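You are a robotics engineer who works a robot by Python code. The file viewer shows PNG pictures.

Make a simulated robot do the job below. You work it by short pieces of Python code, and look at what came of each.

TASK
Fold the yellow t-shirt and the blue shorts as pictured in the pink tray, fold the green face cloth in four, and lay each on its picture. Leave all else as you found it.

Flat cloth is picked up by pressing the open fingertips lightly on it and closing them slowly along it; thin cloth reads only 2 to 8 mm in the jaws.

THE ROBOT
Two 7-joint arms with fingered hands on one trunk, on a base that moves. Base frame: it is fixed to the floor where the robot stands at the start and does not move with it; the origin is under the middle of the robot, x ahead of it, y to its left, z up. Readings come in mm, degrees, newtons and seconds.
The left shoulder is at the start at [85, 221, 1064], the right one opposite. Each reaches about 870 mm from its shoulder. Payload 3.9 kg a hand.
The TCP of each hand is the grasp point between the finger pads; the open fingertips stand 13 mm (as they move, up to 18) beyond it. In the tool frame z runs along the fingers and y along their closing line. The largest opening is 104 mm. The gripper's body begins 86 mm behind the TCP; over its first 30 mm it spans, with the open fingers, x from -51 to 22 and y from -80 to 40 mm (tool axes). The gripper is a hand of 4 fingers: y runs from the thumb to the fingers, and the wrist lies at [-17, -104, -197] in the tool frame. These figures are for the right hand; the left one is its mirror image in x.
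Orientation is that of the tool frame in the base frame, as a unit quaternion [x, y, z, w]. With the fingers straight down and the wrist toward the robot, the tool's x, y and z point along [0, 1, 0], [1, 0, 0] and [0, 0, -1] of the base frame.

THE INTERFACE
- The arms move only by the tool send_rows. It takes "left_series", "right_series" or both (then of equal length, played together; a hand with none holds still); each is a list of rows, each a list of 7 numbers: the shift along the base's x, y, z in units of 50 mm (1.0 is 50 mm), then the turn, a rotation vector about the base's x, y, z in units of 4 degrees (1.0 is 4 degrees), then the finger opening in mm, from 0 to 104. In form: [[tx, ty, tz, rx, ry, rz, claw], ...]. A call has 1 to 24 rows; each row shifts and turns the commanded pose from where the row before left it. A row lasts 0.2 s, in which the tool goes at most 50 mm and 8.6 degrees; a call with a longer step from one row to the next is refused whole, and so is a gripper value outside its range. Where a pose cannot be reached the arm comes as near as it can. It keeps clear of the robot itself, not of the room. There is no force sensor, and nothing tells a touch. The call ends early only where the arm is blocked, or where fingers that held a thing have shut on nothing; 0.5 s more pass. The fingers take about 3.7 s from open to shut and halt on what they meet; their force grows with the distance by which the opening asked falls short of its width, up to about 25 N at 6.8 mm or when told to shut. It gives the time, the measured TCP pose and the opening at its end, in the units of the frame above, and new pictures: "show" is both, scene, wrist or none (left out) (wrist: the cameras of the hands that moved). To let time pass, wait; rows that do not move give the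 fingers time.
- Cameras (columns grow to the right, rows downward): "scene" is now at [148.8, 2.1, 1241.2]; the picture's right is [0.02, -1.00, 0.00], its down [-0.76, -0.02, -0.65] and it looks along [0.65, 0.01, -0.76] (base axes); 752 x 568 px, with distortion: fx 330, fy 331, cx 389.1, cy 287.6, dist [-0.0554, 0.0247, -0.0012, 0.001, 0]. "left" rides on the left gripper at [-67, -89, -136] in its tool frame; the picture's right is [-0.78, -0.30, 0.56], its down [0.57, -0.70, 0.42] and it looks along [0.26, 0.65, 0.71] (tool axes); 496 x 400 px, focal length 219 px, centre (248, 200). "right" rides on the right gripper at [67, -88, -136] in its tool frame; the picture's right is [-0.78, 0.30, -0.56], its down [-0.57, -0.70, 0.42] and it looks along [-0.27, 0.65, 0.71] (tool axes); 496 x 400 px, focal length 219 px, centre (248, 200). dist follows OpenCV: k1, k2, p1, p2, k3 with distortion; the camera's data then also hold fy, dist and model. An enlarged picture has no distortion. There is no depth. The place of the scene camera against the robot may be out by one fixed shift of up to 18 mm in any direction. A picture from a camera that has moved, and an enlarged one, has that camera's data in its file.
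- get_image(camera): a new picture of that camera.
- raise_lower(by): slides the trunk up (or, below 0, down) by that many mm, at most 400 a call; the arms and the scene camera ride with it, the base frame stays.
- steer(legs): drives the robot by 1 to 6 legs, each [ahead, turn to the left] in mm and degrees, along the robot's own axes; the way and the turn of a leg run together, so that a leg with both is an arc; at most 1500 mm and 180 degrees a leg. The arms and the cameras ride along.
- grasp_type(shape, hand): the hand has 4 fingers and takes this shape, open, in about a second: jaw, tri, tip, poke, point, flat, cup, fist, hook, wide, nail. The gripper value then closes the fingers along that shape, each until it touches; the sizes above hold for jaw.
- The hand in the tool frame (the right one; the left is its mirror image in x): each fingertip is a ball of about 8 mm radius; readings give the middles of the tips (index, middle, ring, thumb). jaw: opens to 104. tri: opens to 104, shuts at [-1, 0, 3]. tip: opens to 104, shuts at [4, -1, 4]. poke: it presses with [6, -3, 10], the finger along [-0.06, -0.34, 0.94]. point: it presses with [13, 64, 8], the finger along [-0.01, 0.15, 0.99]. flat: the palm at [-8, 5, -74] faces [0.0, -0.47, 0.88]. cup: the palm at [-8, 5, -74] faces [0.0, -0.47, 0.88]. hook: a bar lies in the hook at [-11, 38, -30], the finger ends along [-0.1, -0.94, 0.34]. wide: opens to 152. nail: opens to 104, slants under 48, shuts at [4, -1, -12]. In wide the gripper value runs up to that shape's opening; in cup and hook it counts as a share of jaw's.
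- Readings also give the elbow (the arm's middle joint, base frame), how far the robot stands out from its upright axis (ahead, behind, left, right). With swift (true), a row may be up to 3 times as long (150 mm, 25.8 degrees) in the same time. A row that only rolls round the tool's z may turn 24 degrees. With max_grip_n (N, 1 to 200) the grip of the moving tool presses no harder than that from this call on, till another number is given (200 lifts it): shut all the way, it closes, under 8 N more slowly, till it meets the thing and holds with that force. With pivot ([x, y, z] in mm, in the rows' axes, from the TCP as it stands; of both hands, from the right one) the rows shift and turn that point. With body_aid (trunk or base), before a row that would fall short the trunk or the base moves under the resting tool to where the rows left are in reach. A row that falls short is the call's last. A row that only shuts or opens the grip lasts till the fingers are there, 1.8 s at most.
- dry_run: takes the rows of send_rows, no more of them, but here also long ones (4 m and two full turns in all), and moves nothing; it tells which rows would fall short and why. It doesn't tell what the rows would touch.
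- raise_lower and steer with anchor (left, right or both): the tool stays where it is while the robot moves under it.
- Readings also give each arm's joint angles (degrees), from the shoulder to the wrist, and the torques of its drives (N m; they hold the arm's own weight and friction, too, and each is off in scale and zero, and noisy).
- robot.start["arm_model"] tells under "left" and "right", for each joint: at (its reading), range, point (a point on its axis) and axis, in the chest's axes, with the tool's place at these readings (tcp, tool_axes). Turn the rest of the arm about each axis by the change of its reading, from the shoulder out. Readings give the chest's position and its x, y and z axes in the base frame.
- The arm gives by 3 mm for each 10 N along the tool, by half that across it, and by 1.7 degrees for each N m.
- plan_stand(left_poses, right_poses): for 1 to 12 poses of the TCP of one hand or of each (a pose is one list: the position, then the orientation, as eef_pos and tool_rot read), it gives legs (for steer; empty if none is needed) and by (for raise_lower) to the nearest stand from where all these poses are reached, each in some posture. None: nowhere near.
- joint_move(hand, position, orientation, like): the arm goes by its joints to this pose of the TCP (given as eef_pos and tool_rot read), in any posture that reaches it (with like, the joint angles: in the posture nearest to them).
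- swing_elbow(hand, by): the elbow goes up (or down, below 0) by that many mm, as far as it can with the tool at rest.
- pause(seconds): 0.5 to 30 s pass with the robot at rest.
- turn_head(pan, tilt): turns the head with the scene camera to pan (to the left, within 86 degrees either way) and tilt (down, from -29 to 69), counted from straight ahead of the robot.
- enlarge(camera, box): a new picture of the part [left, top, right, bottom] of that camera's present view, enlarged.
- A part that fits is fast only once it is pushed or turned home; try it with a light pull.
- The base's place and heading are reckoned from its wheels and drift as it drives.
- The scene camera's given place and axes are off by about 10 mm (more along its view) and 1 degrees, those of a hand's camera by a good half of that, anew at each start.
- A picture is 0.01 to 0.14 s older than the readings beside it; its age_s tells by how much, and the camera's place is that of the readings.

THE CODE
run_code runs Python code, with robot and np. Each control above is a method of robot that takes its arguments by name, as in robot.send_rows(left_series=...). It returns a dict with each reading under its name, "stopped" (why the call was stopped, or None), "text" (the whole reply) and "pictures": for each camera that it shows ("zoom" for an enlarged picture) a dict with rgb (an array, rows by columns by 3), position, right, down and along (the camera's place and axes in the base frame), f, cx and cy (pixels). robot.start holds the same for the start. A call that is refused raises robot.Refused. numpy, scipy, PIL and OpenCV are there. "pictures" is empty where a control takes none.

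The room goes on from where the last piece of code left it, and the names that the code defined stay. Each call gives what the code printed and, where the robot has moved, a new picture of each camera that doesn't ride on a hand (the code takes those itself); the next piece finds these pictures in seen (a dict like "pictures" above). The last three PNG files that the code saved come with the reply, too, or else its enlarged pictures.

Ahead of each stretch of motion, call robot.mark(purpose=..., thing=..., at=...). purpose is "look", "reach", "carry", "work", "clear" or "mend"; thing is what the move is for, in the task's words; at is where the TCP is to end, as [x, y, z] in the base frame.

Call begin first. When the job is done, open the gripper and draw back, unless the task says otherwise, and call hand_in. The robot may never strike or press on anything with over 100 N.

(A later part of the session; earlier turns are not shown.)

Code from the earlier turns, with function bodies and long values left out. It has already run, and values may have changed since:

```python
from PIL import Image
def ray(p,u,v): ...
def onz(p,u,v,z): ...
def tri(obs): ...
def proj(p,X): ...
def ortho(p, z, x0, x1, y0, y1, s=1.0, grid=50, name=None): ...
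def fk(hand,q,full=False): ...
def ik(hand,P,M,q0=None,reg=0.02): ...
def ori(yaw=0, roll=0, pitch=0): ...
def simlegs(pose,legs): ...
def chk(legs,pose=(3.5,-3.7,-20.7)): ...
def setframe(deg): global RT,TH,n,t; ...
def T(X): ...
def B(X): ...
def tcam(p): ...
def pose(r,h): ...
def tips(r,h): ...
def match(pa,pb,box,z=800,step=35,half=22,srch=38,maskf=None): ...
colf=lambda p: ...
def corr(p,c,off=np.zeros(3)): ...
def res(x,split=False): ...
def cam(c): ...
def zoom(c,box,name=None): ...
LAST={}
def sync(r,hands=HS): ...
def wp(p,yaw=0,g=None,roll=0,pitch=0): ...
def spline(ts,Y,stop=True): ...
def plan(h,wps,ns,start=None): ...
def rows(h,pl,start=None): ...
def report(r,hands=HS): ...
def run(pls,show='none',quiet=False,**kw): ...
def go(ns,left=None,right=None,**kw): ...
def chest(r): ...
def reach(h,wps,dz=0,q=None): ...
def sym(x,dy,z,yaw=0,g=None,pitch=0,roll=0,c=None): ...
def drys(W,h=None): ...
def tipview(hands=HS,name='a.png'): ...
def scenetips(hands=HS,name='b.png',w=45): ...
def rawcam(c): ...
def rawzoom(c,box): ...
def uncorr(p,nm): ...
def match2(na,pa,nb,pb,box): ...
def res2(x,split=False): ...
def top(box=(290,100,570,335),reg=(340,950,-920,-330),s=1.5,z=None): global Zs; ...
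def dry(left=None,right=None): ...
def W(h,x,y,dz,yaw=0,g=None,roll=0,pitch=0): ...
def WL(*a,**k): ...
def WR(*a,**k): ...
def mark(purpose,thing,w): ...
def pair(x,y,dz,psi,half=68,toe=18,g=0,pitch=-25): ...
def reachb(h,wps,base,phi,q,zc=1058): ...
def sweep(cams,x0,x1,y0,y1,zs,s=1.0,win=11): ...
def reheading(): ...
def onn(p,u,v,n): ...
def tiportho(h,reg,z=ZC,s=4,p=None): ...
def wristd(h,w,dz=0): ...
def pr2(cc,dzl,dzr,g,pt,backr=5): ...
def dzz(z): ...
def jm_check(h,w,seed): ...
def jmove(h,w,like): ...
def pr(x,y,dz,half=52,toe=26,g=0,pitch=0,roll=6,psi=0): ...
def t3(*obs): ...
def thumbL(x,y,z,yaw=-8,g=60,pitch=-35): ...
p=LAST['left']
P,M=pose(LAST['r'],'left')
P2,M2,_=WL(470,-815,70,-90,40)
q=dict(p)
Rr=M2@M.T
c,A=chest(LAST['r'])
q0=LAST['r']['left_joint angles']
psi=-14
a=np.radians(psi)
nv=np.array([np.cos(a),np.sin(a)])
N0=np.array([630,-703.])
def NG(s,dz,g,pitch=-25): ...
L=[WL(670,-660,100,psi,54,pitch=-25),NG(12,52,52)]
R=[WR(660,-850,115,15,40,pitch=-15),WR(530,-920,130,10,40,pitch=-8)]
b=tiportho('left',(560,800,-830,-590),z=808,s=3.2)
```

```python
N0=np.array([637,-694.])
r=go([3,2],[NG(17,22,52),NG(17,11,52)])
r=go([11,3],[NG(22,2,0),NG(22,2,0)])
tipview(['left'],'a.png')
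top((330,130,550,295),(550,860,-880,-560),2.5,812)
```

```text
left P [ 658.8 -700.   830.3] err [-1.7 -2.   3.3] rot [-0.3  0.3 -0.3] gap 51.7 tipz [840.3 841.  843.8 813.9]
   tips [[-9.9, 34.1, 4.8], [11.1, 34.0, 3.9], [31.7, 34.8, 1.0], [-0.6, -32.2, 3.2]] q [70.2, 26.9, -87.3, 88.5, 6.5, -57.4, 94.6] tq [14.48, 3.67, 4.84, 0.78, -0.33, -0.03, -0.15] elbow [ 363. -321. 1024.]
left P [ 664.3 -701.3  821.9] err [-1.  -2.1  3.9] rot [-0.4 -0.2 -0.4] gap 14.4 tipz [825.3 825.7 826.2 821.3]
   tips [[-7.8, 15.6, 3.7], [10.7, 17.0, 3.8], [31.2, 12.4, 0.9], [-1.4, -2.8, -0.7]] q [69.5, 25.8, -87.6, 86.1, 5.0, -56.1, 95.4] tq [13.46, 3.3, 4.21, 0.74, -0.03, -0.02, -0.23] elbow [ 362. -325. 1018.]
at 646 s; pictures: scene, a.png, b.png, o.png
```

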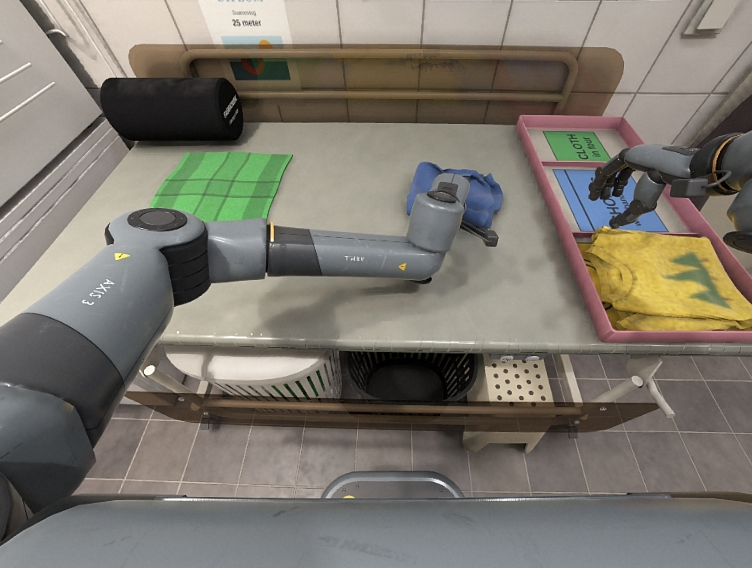

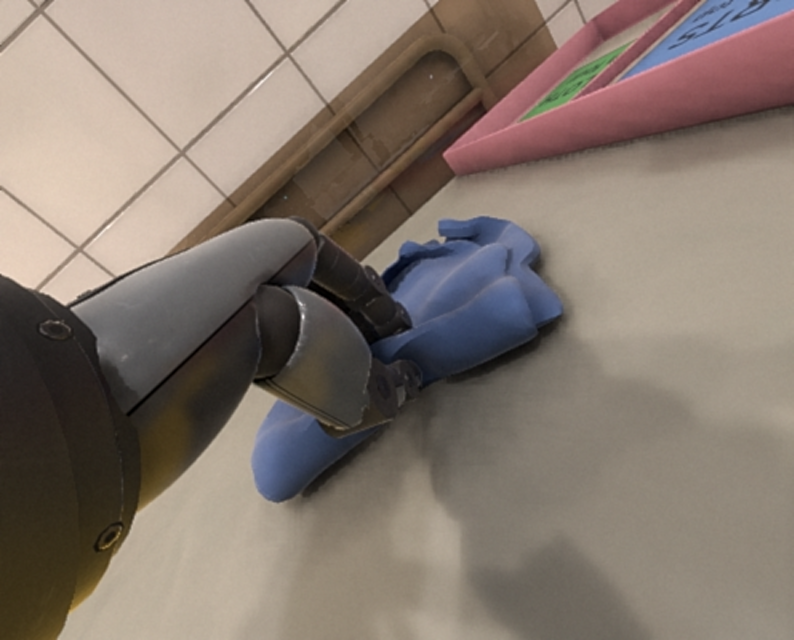

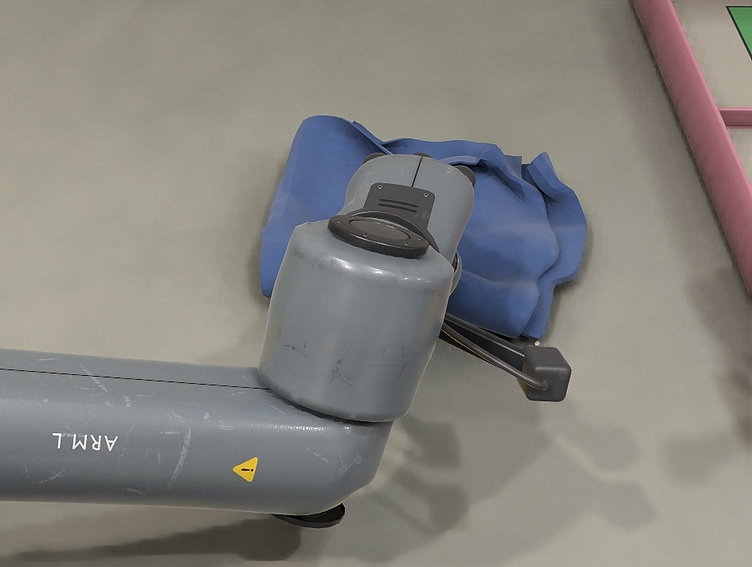

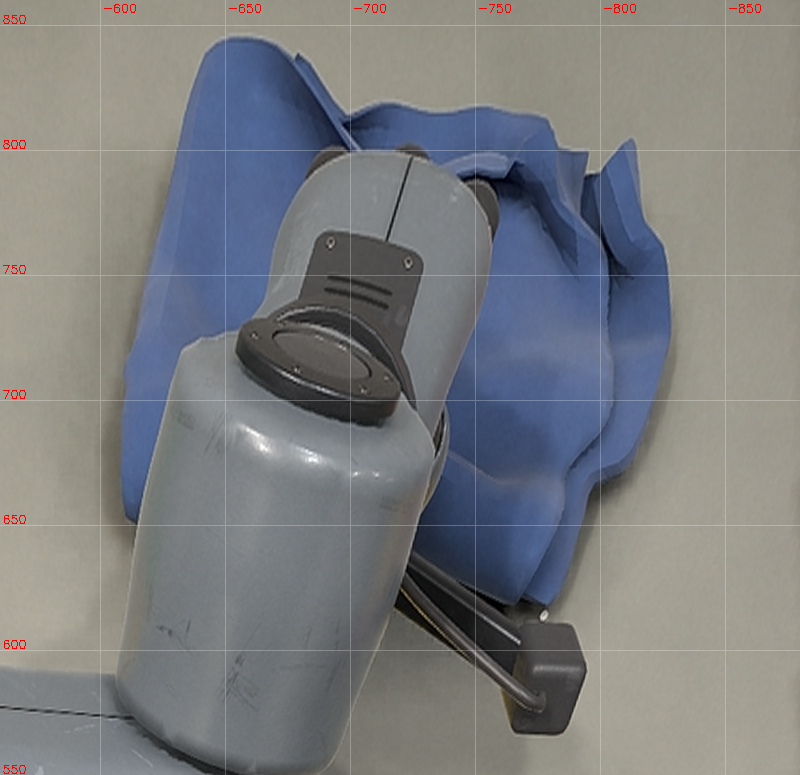

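```python
L=[WL(672,-704,50,-14,0,pitch=-23),WL(700,-715,135,-18,0,pitch=-20),WL(712,-755,225,-42,0,pitch=-20)]
if dry(L):
    mark('carry','blue shorts',WL(736,-1150,22,-90))
    r=go([4,5,6],L)
tipview(['left','right'],'a.png')
Zs=zoom('scene',(330,40,600,245),'b.png')
```

```text
every row is in reach
left P [ 719.6 -755.9 1039.8] err [ 0.6 -1.  -1.2] rot [-0.3  0.1  0. ] gap 12.2 tipz [1041.7 1041.3 1042.8 1037.9]
   tips [[-7.8, 15.6, 3.7], [10.1, 16.3, 4.3], [29.6, 10.0, 0.3], [-1.4, -3.7, 0.7]] q [94.0, 25.7, -74.5, 71.8, 67.7, -39.4, 35.2] tq [20.04, 8.08, 7.35, -0.4, -1.62, 1.11, -0.1] elbow [ 381. -365. 1150.]
at 651 s; pictures: scene, a.png, b.png
```

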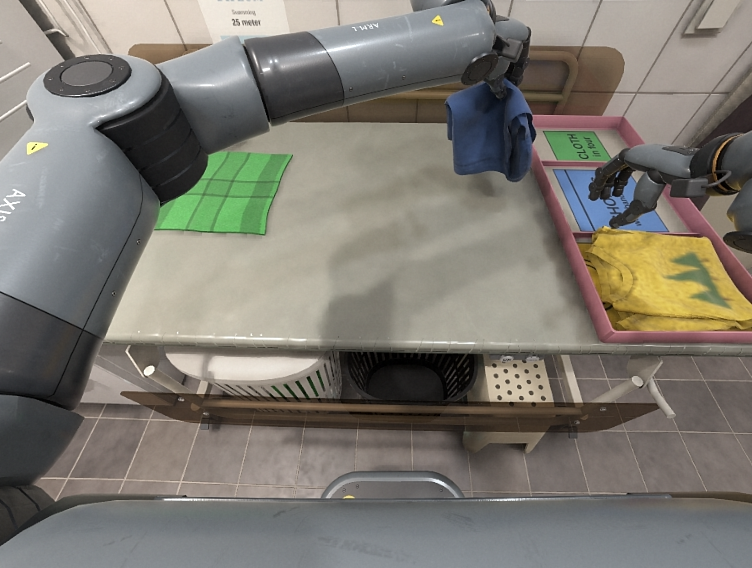

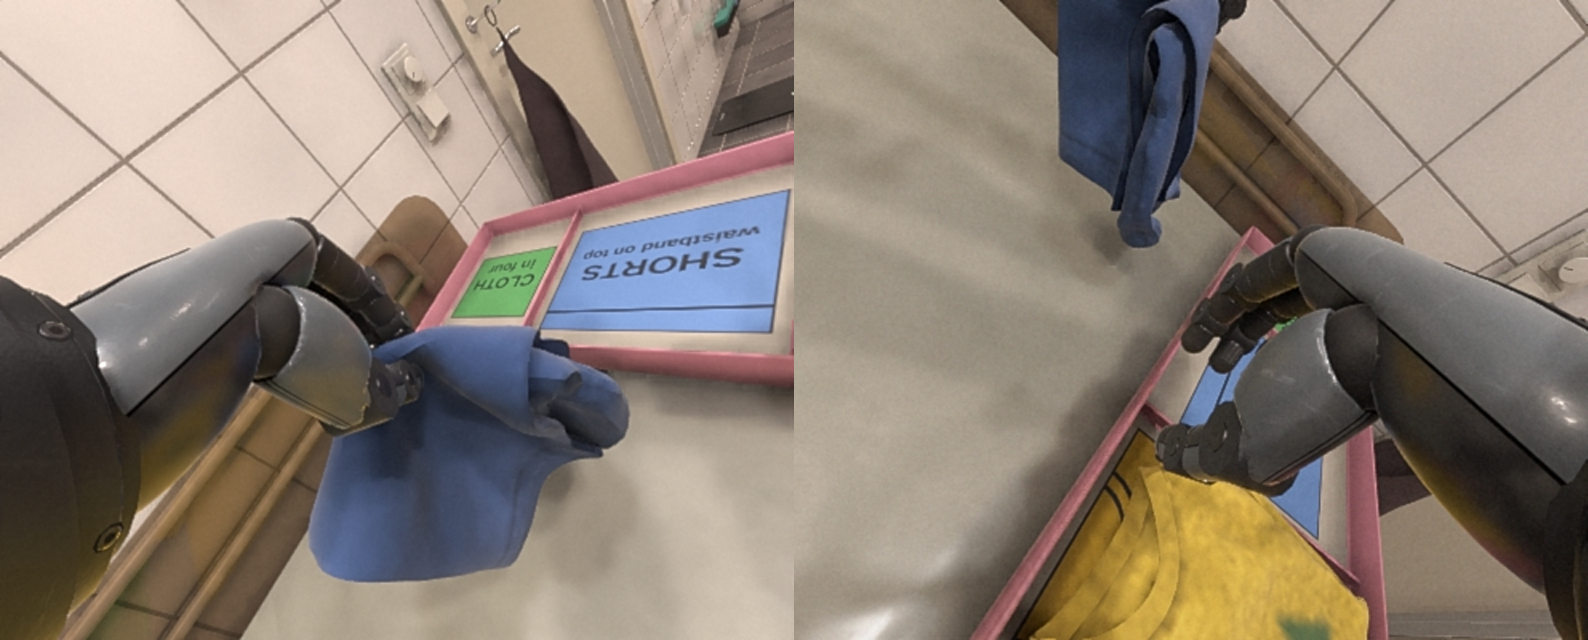

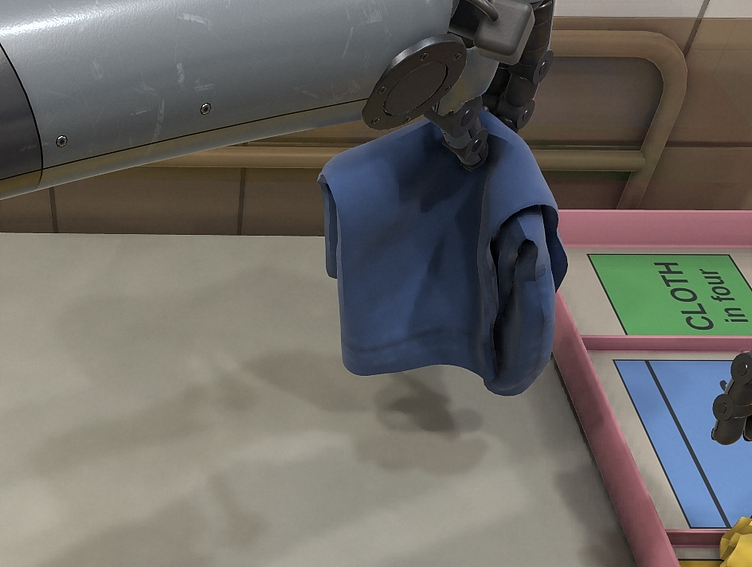

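```python
r=robot.steer(legs=[[0,-80]],anchor='left');LAST['r']=r;sync(r);reheading()
print(r['text'][:600]);report(r)
c,A=chest(r);print(c,np.degrees(np.arctan2(A[1,0],A[0,0])))
tipview(['left'],'a.png')
```

```text
time_s: 663.4
left_eef_pos: [911.9, -509.3, 1040.6]
left_tool_rot: [0.831, 0.529, 0.092, 0.149]
left_finger_gap: 12.0
left_shape: jaw
left_fingertips: [[-7.8, 15.6, 3.7], [10.1, 16.3, 4.3], [29.6, 10.0, 0.3], [-1.4, -3.7, 0.7]]
left_joint angles: [67.4, 134.0, -79.3, 127.3, 62.8, -26.4, 57.0]
left_joint torques: [5.51, 7.51, 6.66, -2.71, -1.36, 0.7, -0.07]
left_elbow: [488.0, -215.0, 1231.7]
right_eef_pos: [346.7, -1164.2, 940.3]
right_tool_rot: [0.874, 0.481, 0.038, 0.059]
right_finger_gap: 38.6
right_shape: jaw
right_fingertips: [[9.6, 27.1, 4.1], [-10.9, 27.4, 4.4], [-31.8, 28.4, 0.4], [0.6
left P [ 719.2 -757.4 1040.6] err [0. 0. 0.] rot [0. 0. 0.] gap 12.0 tipz [1042.5 1042.1 1043.6 1038.7]
   tips [[-7.8, 15.6, 3.7], [10.1, 16.3, 4.3], [29.6, 10.0, 0.3], [-1.4, -3.7, 0.7]] q [67.4, 134.0, -79.3, 127.3, 62.8, -26.4, 57.0] tq [5.51, 7.51, 6.66, -2.71, -1.36, 0.7, -0.07] elbow [ 402. -350. 1232.]
right P [  -15.2 -1214.6   940.3] err [0. 0. 0.] rot [0. 0. 0.] gap 38.6 tipz [940.1 939.7 943.6 934.1]
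   tips [[9.6, 27.1, 4.1], [-10.9, 27.4, 4.4], [-31.8, 28.4, 0.4], [0.6, -27.7, 2.4]] q [16.5, 125.3, -32.0, 134.3, 66.6, -19.8, 55.2] tq [7.19, 12.21, 6.9, -4.63, -0.7, 0.39, 0.14] elbow [-352. -904. 1256.]
[   7.18 -595.68 1096.7 ] -58.82980998377471
at 664 s; pictures: scene, a.png
```

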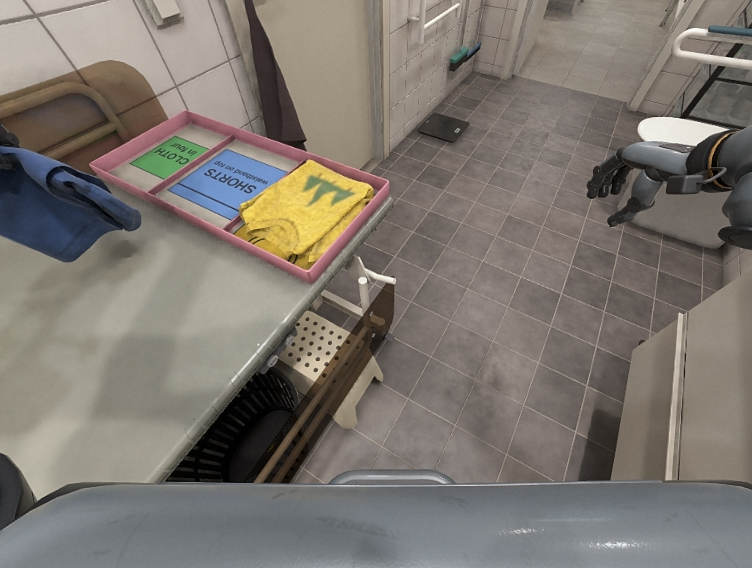

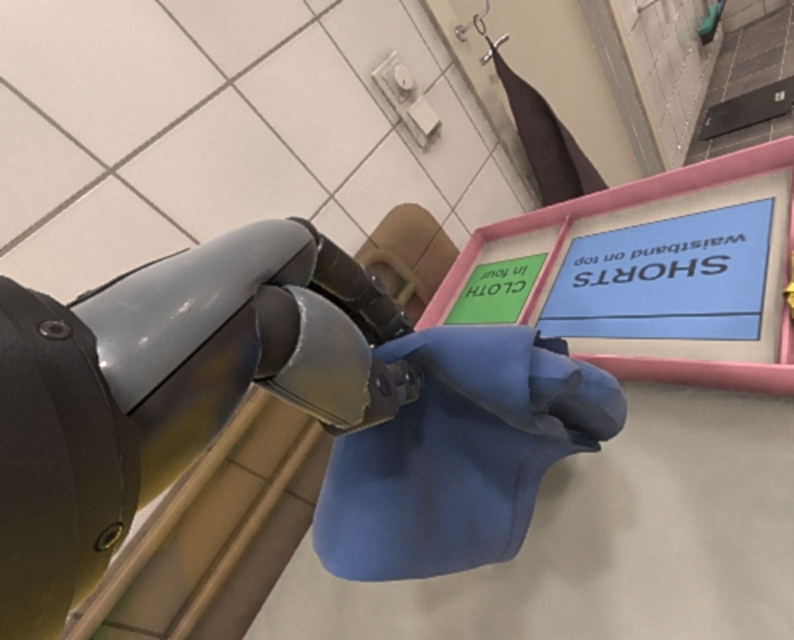

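```python
print(r['stopped']);print(r['text'][600:])
Zs=zoom('scene',(80,90,400,330),'b.png')
o1=ortho(Zs,803,560,1080,-1260,-860,s=1.6,grid=50)
o2=ortho(LAST['left'],803,560,1080,-1260,-860,s=1.6,grid=50)
Image.fromarray(np.hstack([o1,o2])).save('o.png')
```

```text
None
, -27.7, 2.4]]
right_joint angles: [16.5, 125.3, -32.0, 134.3, 66.6, -19.8, 55.2]
right_joint torques: [7.19, 12.21, 6.9, -4.63, -0.7, 0.39, 0.14]
right_elbow: [-67.0, -967.8, 1256.0]
trunk travel left (down, up): [-550.0, 390.0]
robot x, y, heading: [182.4, -567.1, -41.8]
stands out: [580.0, 240.0, 570.0, 550.0]
chest position: [184.0, -566.6, 1096.7]
chest axes: [[0.7486, -0.663, -0.0002], [0.663, 0.7486, -0.0001], [0.0003, -0.0001, 1.0]]
head pan, tilt: [0.0, 55.1]
cut short: leg 1
at 665 s; pictures: b.png, o.png
```

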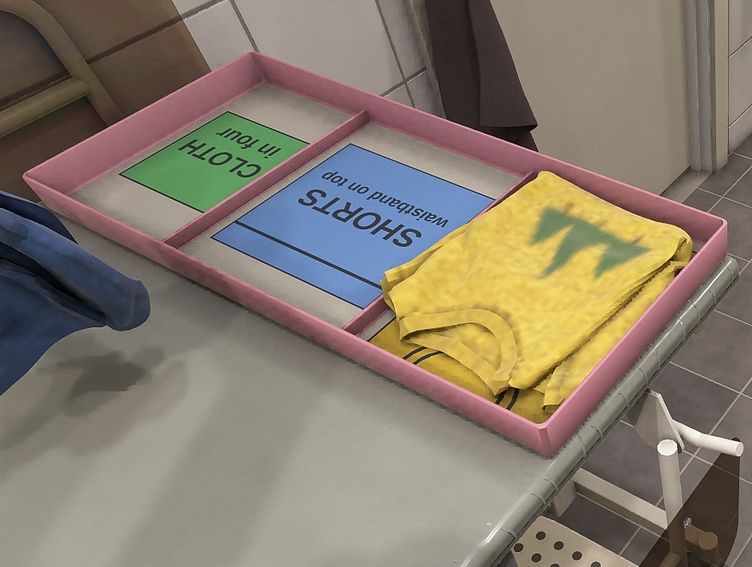

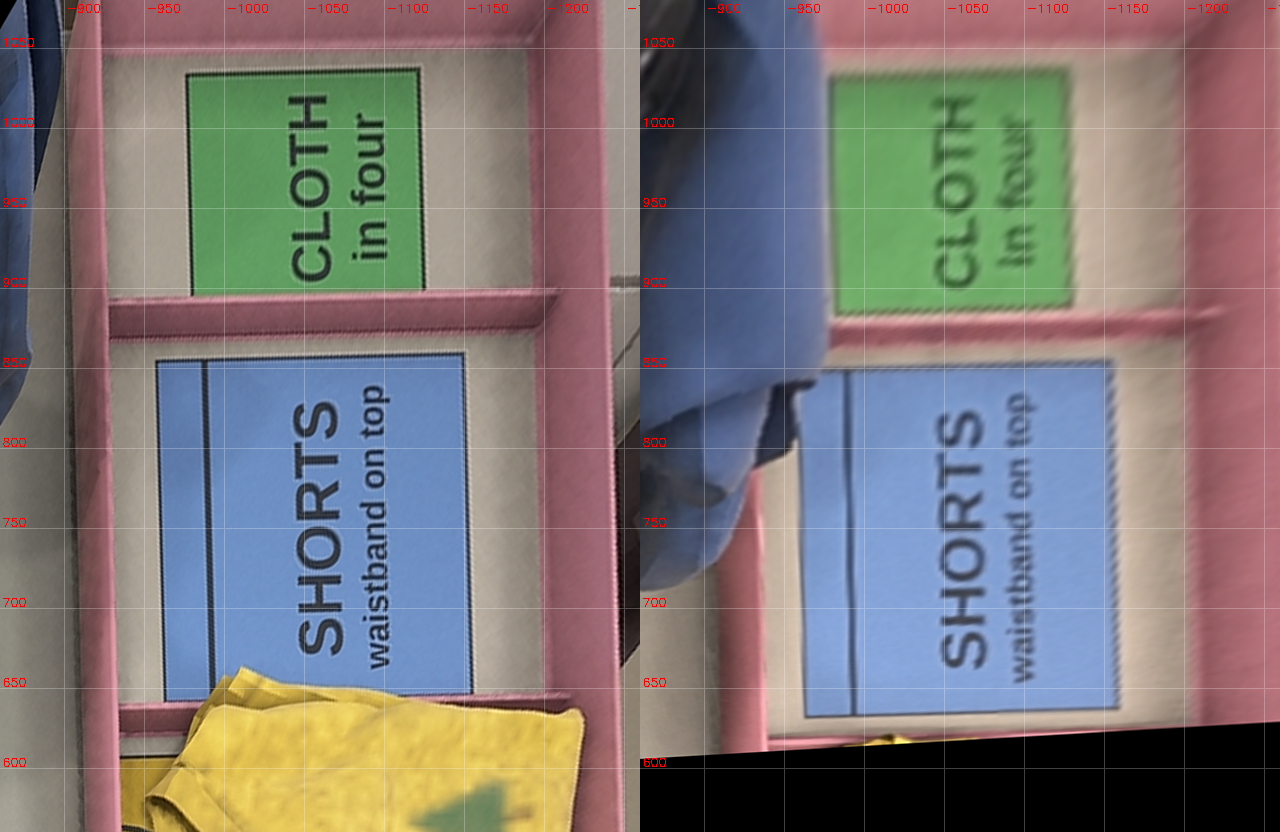

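```python
L=[WL(738,-815,255,-68,0,pitch=-20),WL(750,-885,262,-88,0,pitch=-20)]
dry(L);reach('left',L)
dry(L+[WL(750,-1020,170,-89,0,pitch=-25),WL(750,-1125,22,-89,0,pitch=-25)])
q0=LAST['r']['left_joint angles']
for phi in (-70,-76):
    reachb('left',L+[WL(750,-1020,170,-89,0,pitch=-25),WL(750,-1125,22,-89,0,pitch=-25),WL(750,-1155,60,-89,0,pitch=-25)],c[:2],phi,q0,zc=1096)
# lowest points of the hanging packet
print(tri([(Zs,150,315),(LAST['left'],618/1.6,428/1.6)]))
```

```text
every row is in reach
left [ 742. -821. 1071.] q [ 84. 118. -81. 104. 116. -35.  -8.] err 0 0.0 elbow [ 462. -397. 1207.]
left [ 754. -891. 1078.] q [ 82.  98. -72.  76. 137. -52. -41.] err 0 0.0 elbow [ 509. -486. 1195.]
left hand would fall short: row 4 (row 4: the arm is stretched; short by 64.0 mm and 0.0 degrees; no clear posture reaches the last pose from here; it does with the base 100.0 mm ahead and 0.0 to the left; with body_aid the robot looks for a place from which the rows are in reach)
l phi-70 P[ 742. -821. 1071.] q[ 98. 136. -94. 107. 114. -41. -12.] err 0/0 elbow [ 449. -413. 1181.]
l phi-70 P[ 754. -891. 1078.] q[103. 116. -98.  80. 140. -54. -44.] err 0/0 elbow [ 498. -498. 1199.]
l phi-70 P[  754. -1026.   986.] q[ 85.  94. -94.  65. 159. -39. -59.] err 0/0 elbow [ 524. -605. 1185.]
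l phi-70 P[  754. -1131.   838.] q[ 63.  55. -52.  20. 136. -46. -70.] err 1/1 elbow [ 488. -756. 1064.]
l phi-70 P[  754. -1161.   876.] q[ 64.  49. -25.  20. 102. -48. -61.] err 5/2 elbow [ 478. -771. 1068.]
l phi-76 P[ 742. -821. 1071.] q[101. 145. -95. 107. 113. -45. -14.] err 0/0 elbow [ 440. -426. 1161.]
l phi-76 P[ 754. -891. 1078.] q[ 112.  126. -103.   82.  133.  -58.  -42.] err 0/0 elbow [ 494. -506. 1177.]
l phi-76 P[  754. -1026.   986.] q[ 85. 103. -98.  68. 162. -39. -62.] err 0/0 elbow [ 520. -612. 1191.]
l phi-76 P[  754. -1131.   838.] q[ 61.  68. -73.  29. 162. -42. -74.] err 0/0 elbow [ 504. -750. 1081.]
l phi-76 P[  754. -1161.   876.] q[ 66.  61. -59.  18. 142. -47. -68.] err 1/0 elbow [ 484. -787. 1085.]
(array([ 680.51, -821.7 ,  886.35]), [4.5, 4.5])
at 665 s; pictures: scene
```

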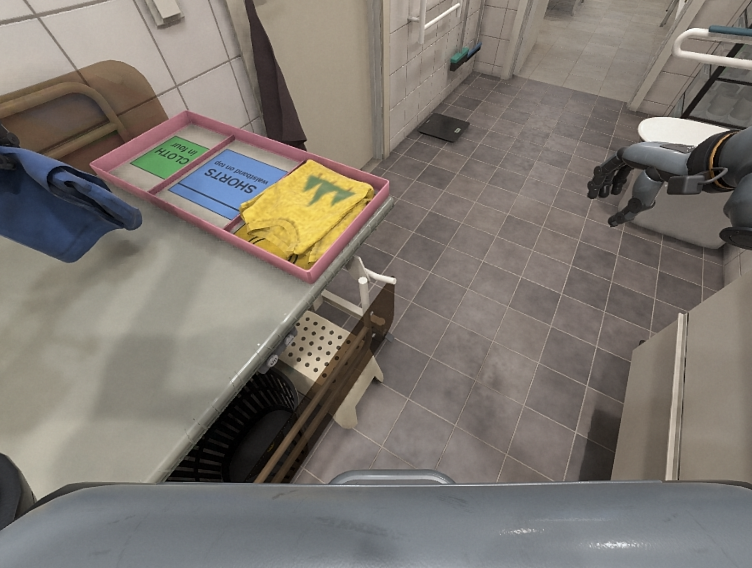

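```python
r=robot.steer(legs=[[55,-12]]);LAST['r']=r;sync(r);reheading()
print(r['stopped'],r['text'][-120:]);report(r,['left'])
c,A=chest(r);print(c,np.degrees(np.arctan2(A[1,0],A[0,0])))
tipview(['left'],'a.png')
Zs=zoom('scene',(0,90,320,330),'b.png')
o1=ortho(Zs,803,560,1080,-1260,-860,s=1.6,grid=50)
o2=ortho(LAST['left'],803,560,1080,-1260,-860,s=1.6,grid=50)
Image.fromarray(np.hstack([o1,o2])).save('o.png')
```

```text
None .7]
chest axes: [[0.5933, -0.805, -0.0009], [0.805, 0.5933, 0.0002], [0.0004, -0.0009, 1.0]]
head pan, tilt: [0.0, 55.1]
left P [ 693.3 -953.6 1040.3] err [0. 0. 0.] rot [0. 0. 0.] gap 11.9 tipz [1041.4 1041.8 1043.3 1038.4]
   tips [[-8.0, 15.2, 4.4], [10.1, 16.3, 4.3], [29.6, 10.0, 0.3], [-1.4, -3.7, 0.7]] q [67.3, 134.0, -79.2, 127.2, 63.0, -26.3, 57.0] tq [6.2, 7.75, 6.34, -2.87, -1.33, 0.56, -0.03] elbow [ 468. -488. 1232.]
[  30.58 -646.33 1096.7 ] -70.9090934918599
at 667 s; pictures: scene, a.png, b.png, o.png
```

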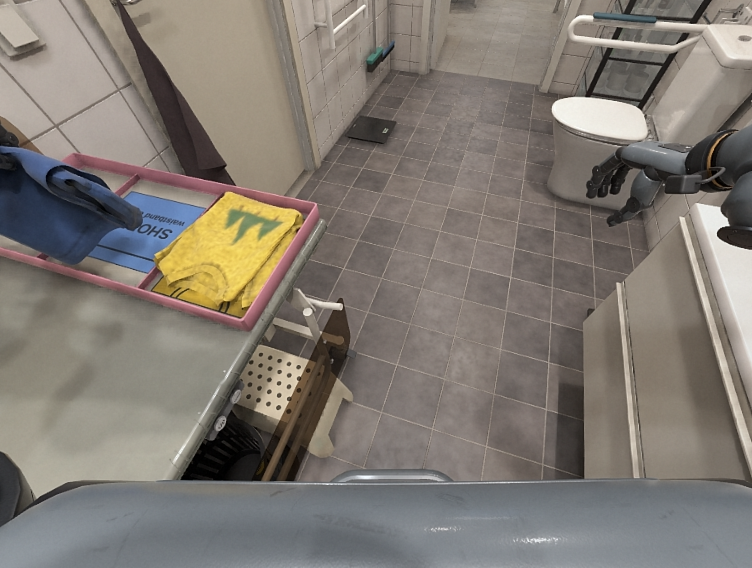

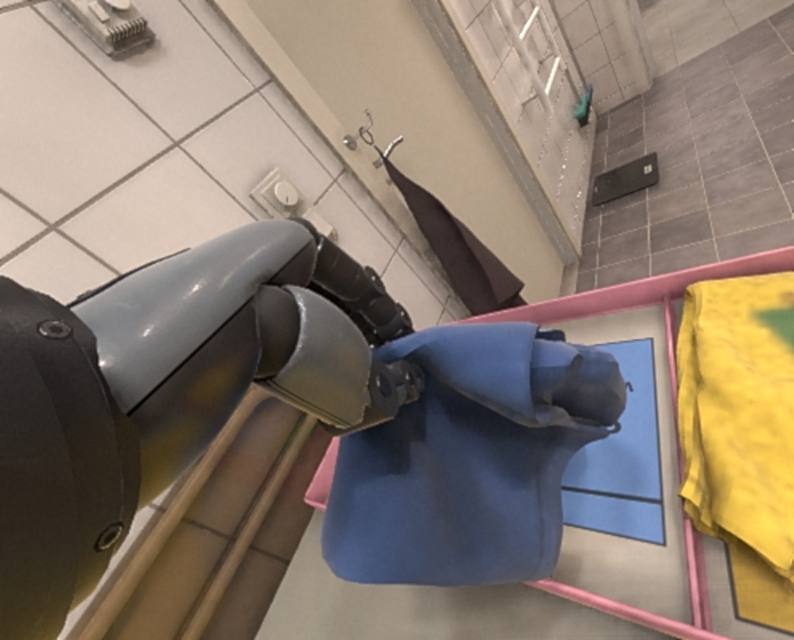

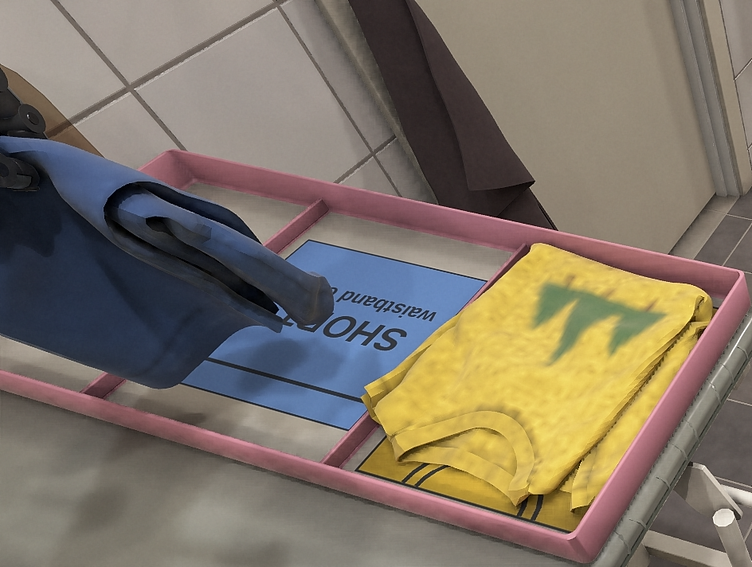

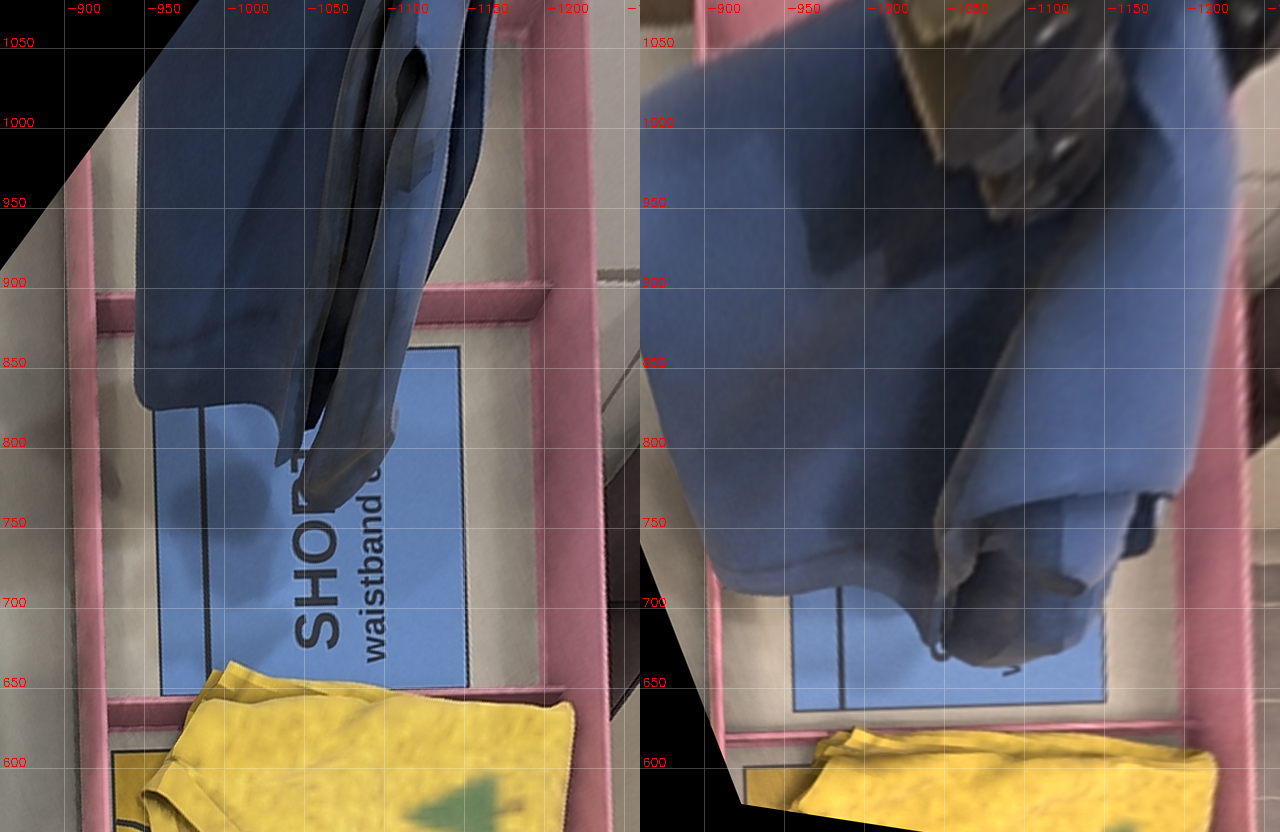

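```python
L=[WL(738,-935,205,-76,0,pitch=-17),WL(751,-935,172,-88,0,pitch=-14),WL(751,-968,138,-88,0,pitch=-12),WL(751,-1020,104,-88,0,pitch=-7),WL(751,-1075,62,-88,0,pitch=-2),WL(752,-1112,30,-88,0,pitch=2)]
ok=dry(L+[WL(752,-1150,40,-88,28,pitch=-3)]);reach('left',L)
if ok:
    mark('carry','blue shorts',L[-1])
    r=go([4,3,3,3,3,3],L)
tipview(['left'],'a.png')
Zs=zoom('scene',(30,120,290,315),'b.png')
o1=ortho(Zs,815,560,1080,-1260,-860,s=1.6,grid=50)
o2=ortho(LAST['left'],815,560,1080,-1260,-860,s=1.6,grid=50)
Image.fromarray(np.hstack([o1,o2])).save('o.png')
```

```text
every row is in reach
left [ 740. -942. 1021.] q [ 92. 126. -96. 105. 119. -35. -17.] err 0 0.0 elbow [ 500. -509. 1196.]
left [ 753. -942.  988.] q [  96.  118. -102.   90.  138.  -45.  -44.] err 0 0.0 elbow [ 520. -545. 1196.]
left [ 753. -975.  954.] q [  93.  111. -104.   87.  140.  -41.  -44.] err 0 0.0 elbow [ 532. -579. 1197.]
left [  753. -1027.   920.] q [  91.   98. -106.   78.  138.  -39.  -40.] err 0 0.0 elbow [ 545. -641. 1194.]
left [  753. -1082.   878.] q [  86.   83. -105.   64.  138.  -41.  -38.] err 0 0.0 elbow [ 545. -717. 1173.]
left [  754. -1119.   846.] q [  81.   69. -101.   46.  138.  -46.  -39.] err 0 0.0 elbow [ 530. -780. 1139.]
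left P [  753.4 -1117.9   846.4] err [-0.8  0.7  0.4] rot [-0.2 -0.3  0.2] gap 11.6 tipz [843.1 842.9 845.9 846.5]
   tips [[-7.7, 14.6, 2.8], [11.5, 13.7, 3.1], [29.6, 10.0, 0.3], [-0.9, -5.9, 0.1]] q [77.1, 70.8, -92.8, 49.0, 130.5, -46.4, -35.9] tq [18.29, 9.9, 4.46, -2.54, -0.59, 0.64, -0.09] elbow [ 535. -768. 1133.]
at 676 s; pictures: scene, a.png, b.png, o.png
```

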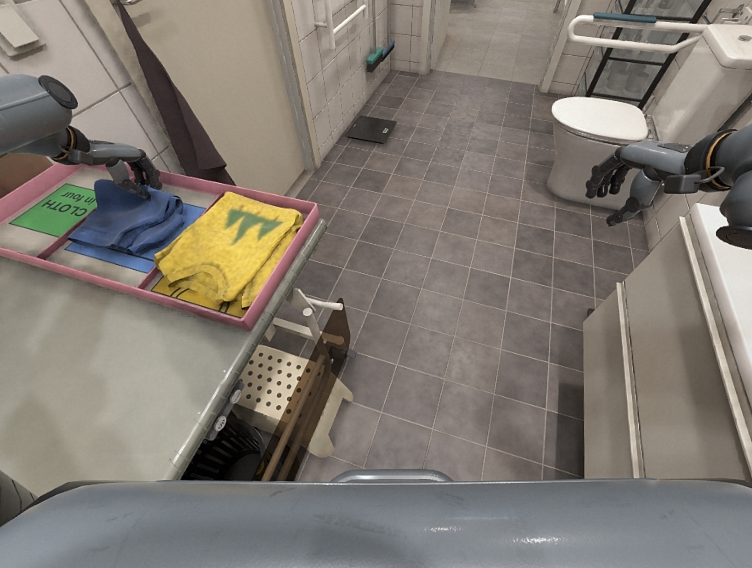

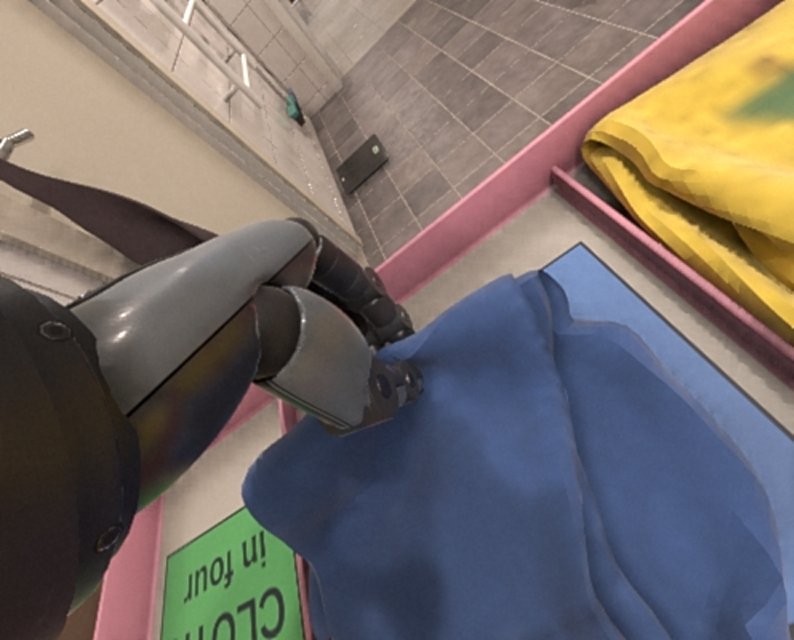

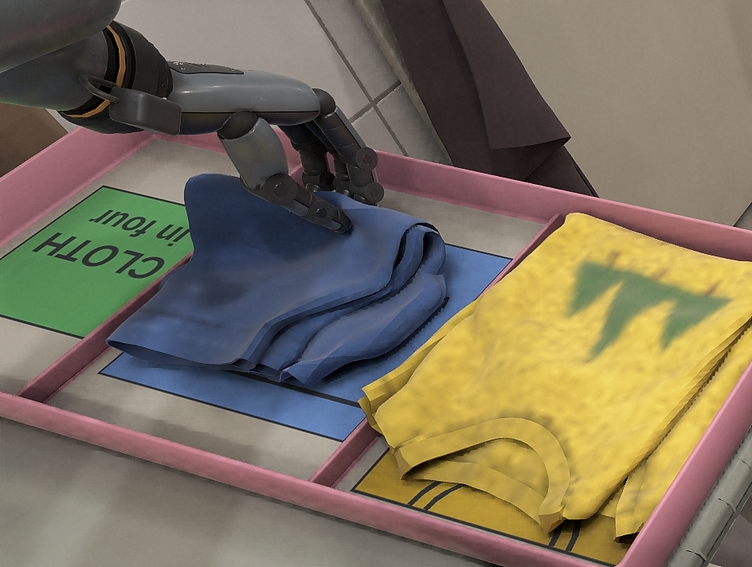

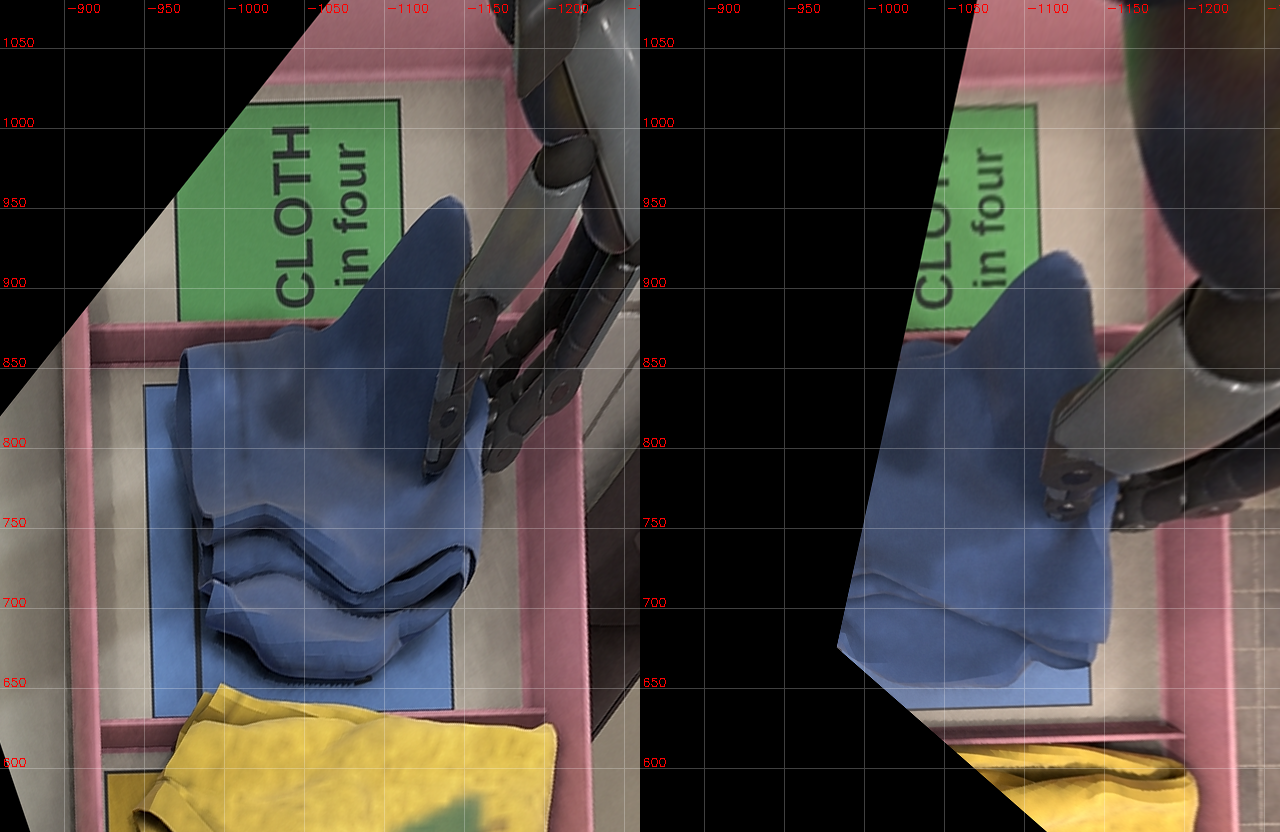

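```python
L=[WL(745,-1106,17,-88,0,pitch=2),WL(745,-1112,19,-88,30,pitch=2),WL(745,-1128,34,-88,38,pitch=0),WL(745,-1125,95,-88,40,pitch=-4)]
if dry(L):
    r=go([2],L[:1],quiet=True)
    mark('clear','blue shorts',L[-1])
    r=go([5,3,3],L[1:])
tipview(['left'],'a.png')
Zs=zoom('scene',(30,140,250,305),'b.png')
o1=ortho(Zs,815,560,1080,-1260,-860,s=1.6,grid=50)
o2=ortho(LAST['left'],815,560,1080,-1260,-860,s=1.6,grid=50)
Image.fromarray(np.hstack([o1,o2])).save('o.png')
```

```text
every row is in reach
left P [  745.9 -1130.9   911.6] err [-1.4  0.8  0.6] rot [-0.2  0.   0.1] gap 37.8 tipz [909.7 909.1 912.7 906.2]
   tips [[-9.7, 28.0, 4.0], [11.4, 27.7, 4.5], [32.3, 28.6, 1.0], [-1.0, -28.8, 3.3]] q [82.5, 77.4, -92.6, 57.3, 130.2, -44.7, -32.7] tq [17.68, 7.28, 5.44, -2.18, -0.69, 0.57, -0.07] elbow [ 541. -742. 1162.]
at 680 s; pictures: scene, a.png, b.png, o.png
```

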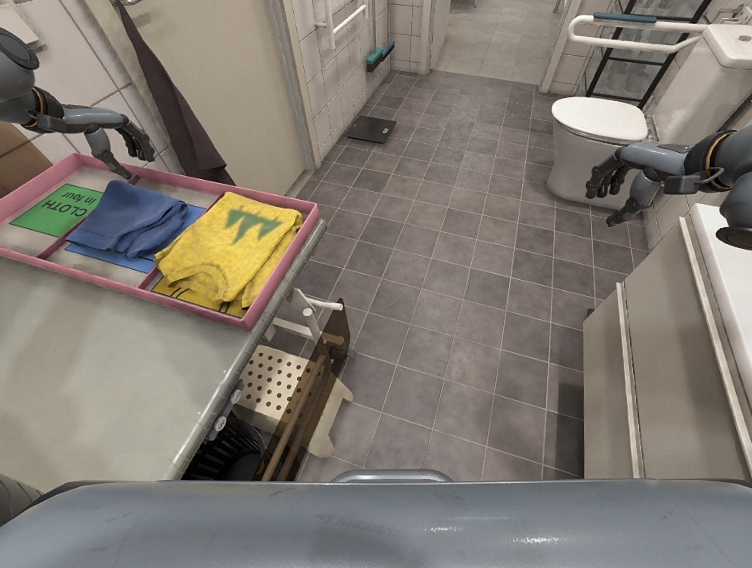

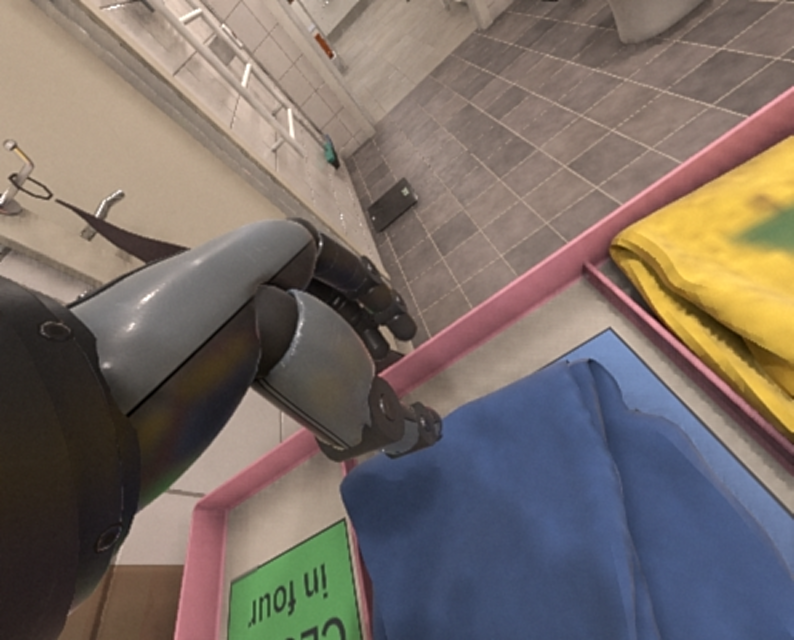

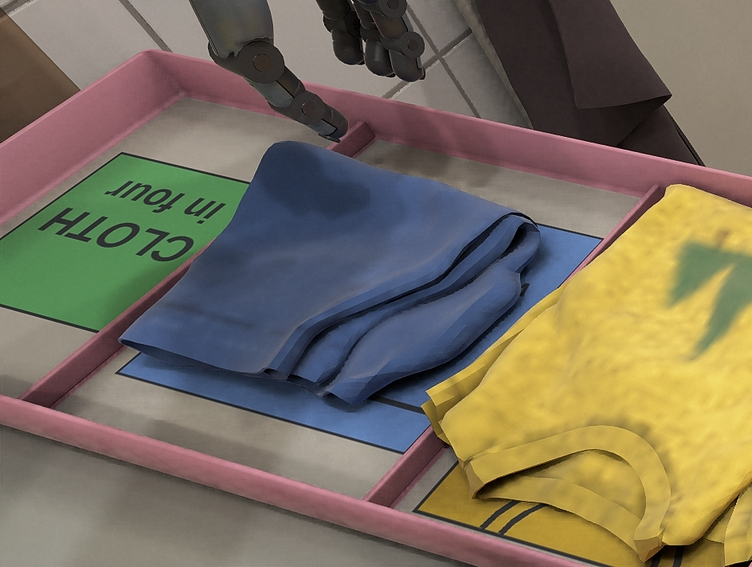

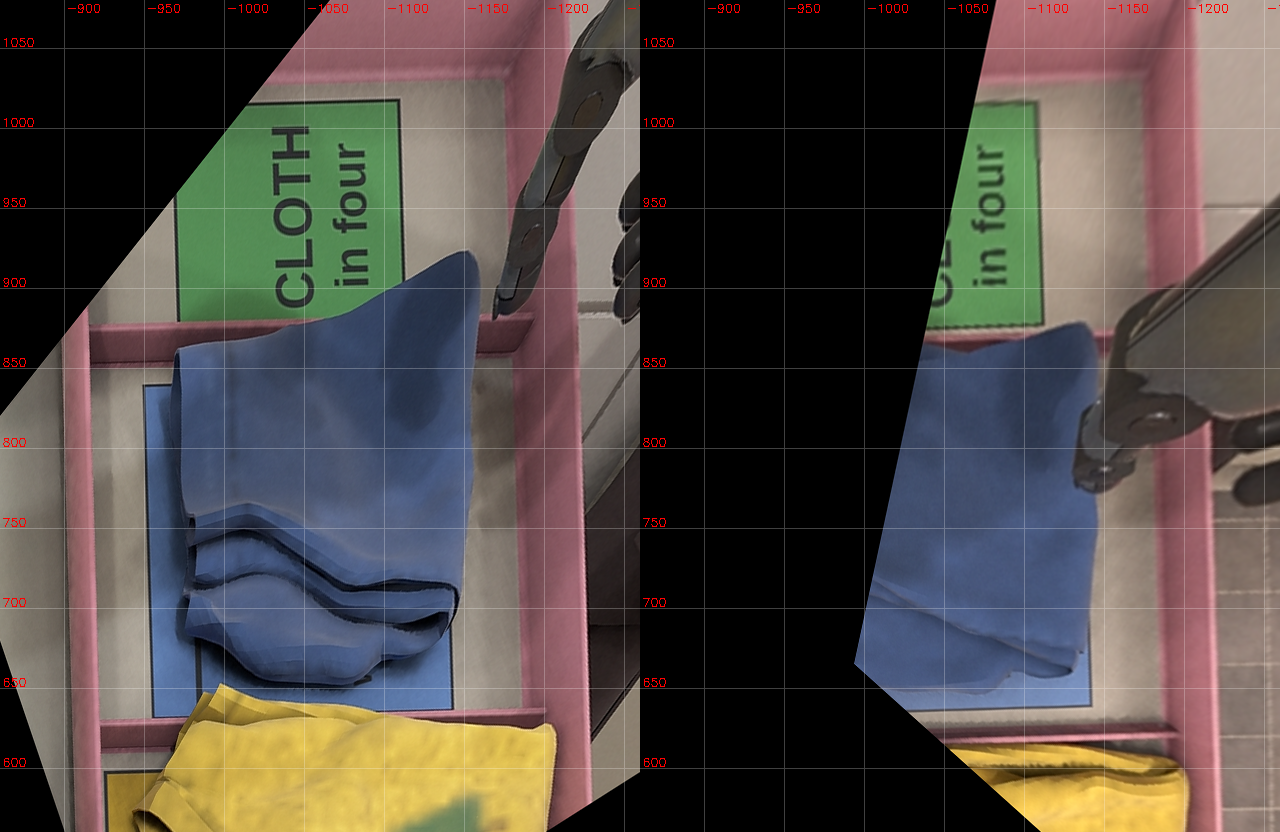

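```python
pl=LAST['left']
print('nose L',tri([(Zs,280,143),(pl,345/1.6,482/1.6)]))
print('nose R',tri([(Zs,522,213),(pl,577/1.6,362/1.6)]))
print('pic far right',tri([(Zs,601,239),(pl,611/1.6,330/1.6)]))
print('green far left',tri([(Zs,121,153),(pl,231/1.6,582/1.6)]))
print('divider end',tri([(Zs,657,187),(pl,586/1.6,265/1.6)]))
for nm,uv,z in (('waist L',(120,341),828),('waist R',(270,372),828),('hem R',(352,405),810),('side',(470,350),810),('pic near L',(116,373),803),('pic near R',(403,452),803)):
    print(nm,onz(Zs,*uv,z).round())
z2=zoom('left',(190,190,496,400),'a.png')
```

```text
nose L (array([  828.27, -1110.64,   867.46]), [0.7, 0.7])
nose R (array([  668.22, -1121.11,   842.6 ]), [2.5, 2.5])
pic far right (array([  638.8 , -1141.46,   813.72]), [1.3, 1.3])
green far left (array([ 1012.08, -1106.54,   817.62]), [0.1, 0.1])
divider end (array([  623.72, -1189.08,   823.48]), [1.6, 1.6])
waist L [ 838. -964.  828.]
waist R [ 734. -973.  828.]
hem R [ 692. -977.  810.]
side [  657. -1035.   810.]
pic near L [ 858. -954.  803.]
pic near R [ 646. -961.  803.]
at 680 s; pictures: a.png
```

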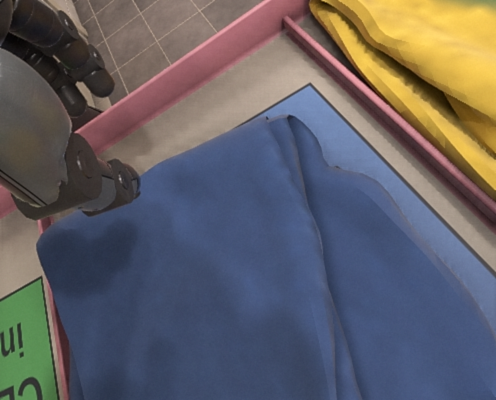

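```python
print(onz(Zs,280,143,855),onz(pl,345/1.6,482/1.6,855))
L=[WL(795,-1098,80,-88,40,pitch=-4),WL(810,-1090,48,-88,40,pitch=-2),WL(812,-1092,18,-88,40,pitch=0),WL(812,-1092,16,-88,40,pitch=0)]
L2=[WL(808,-1090,50,-88,40,pitch=0),WL(760,-1040,120,-84,40,pitch=-5)]
if dry(L+L2):
    mark('work','blue shorts',L[-1])
    r=go([3,2,4,2],L)
    mark('clear','blue shorts',L2[-1])
    r=go([3,4],L2)
tipview(['left'],'a.png')
Zs=zoom('scene',(30,140,250,305),'b.png')
o1=ortho(Zs,815,560,1080,-1260,-860,s=1.6,grid=50)
o2=ortho(LAST['left'],815,560,1080,-1260,-860,s=1.6,grid=50)
Image.fromarray(np.hstack([o1,o2])).save('o.png')
```

```text
[  849.9  -1120.29   855.  ] [  838.52 -1117.56   855.  ]
left hand would fall short: row 2, 3, 4, 5 (row 2: the arm is stretched; short by 11.0 mm and 1.0 degrees; another posture of the arm reaches the last pose; with body_aid the robot looks for a place from which the rows are in reach)
at 680 s; pictures: scene, a.png, b.png, o.png
```

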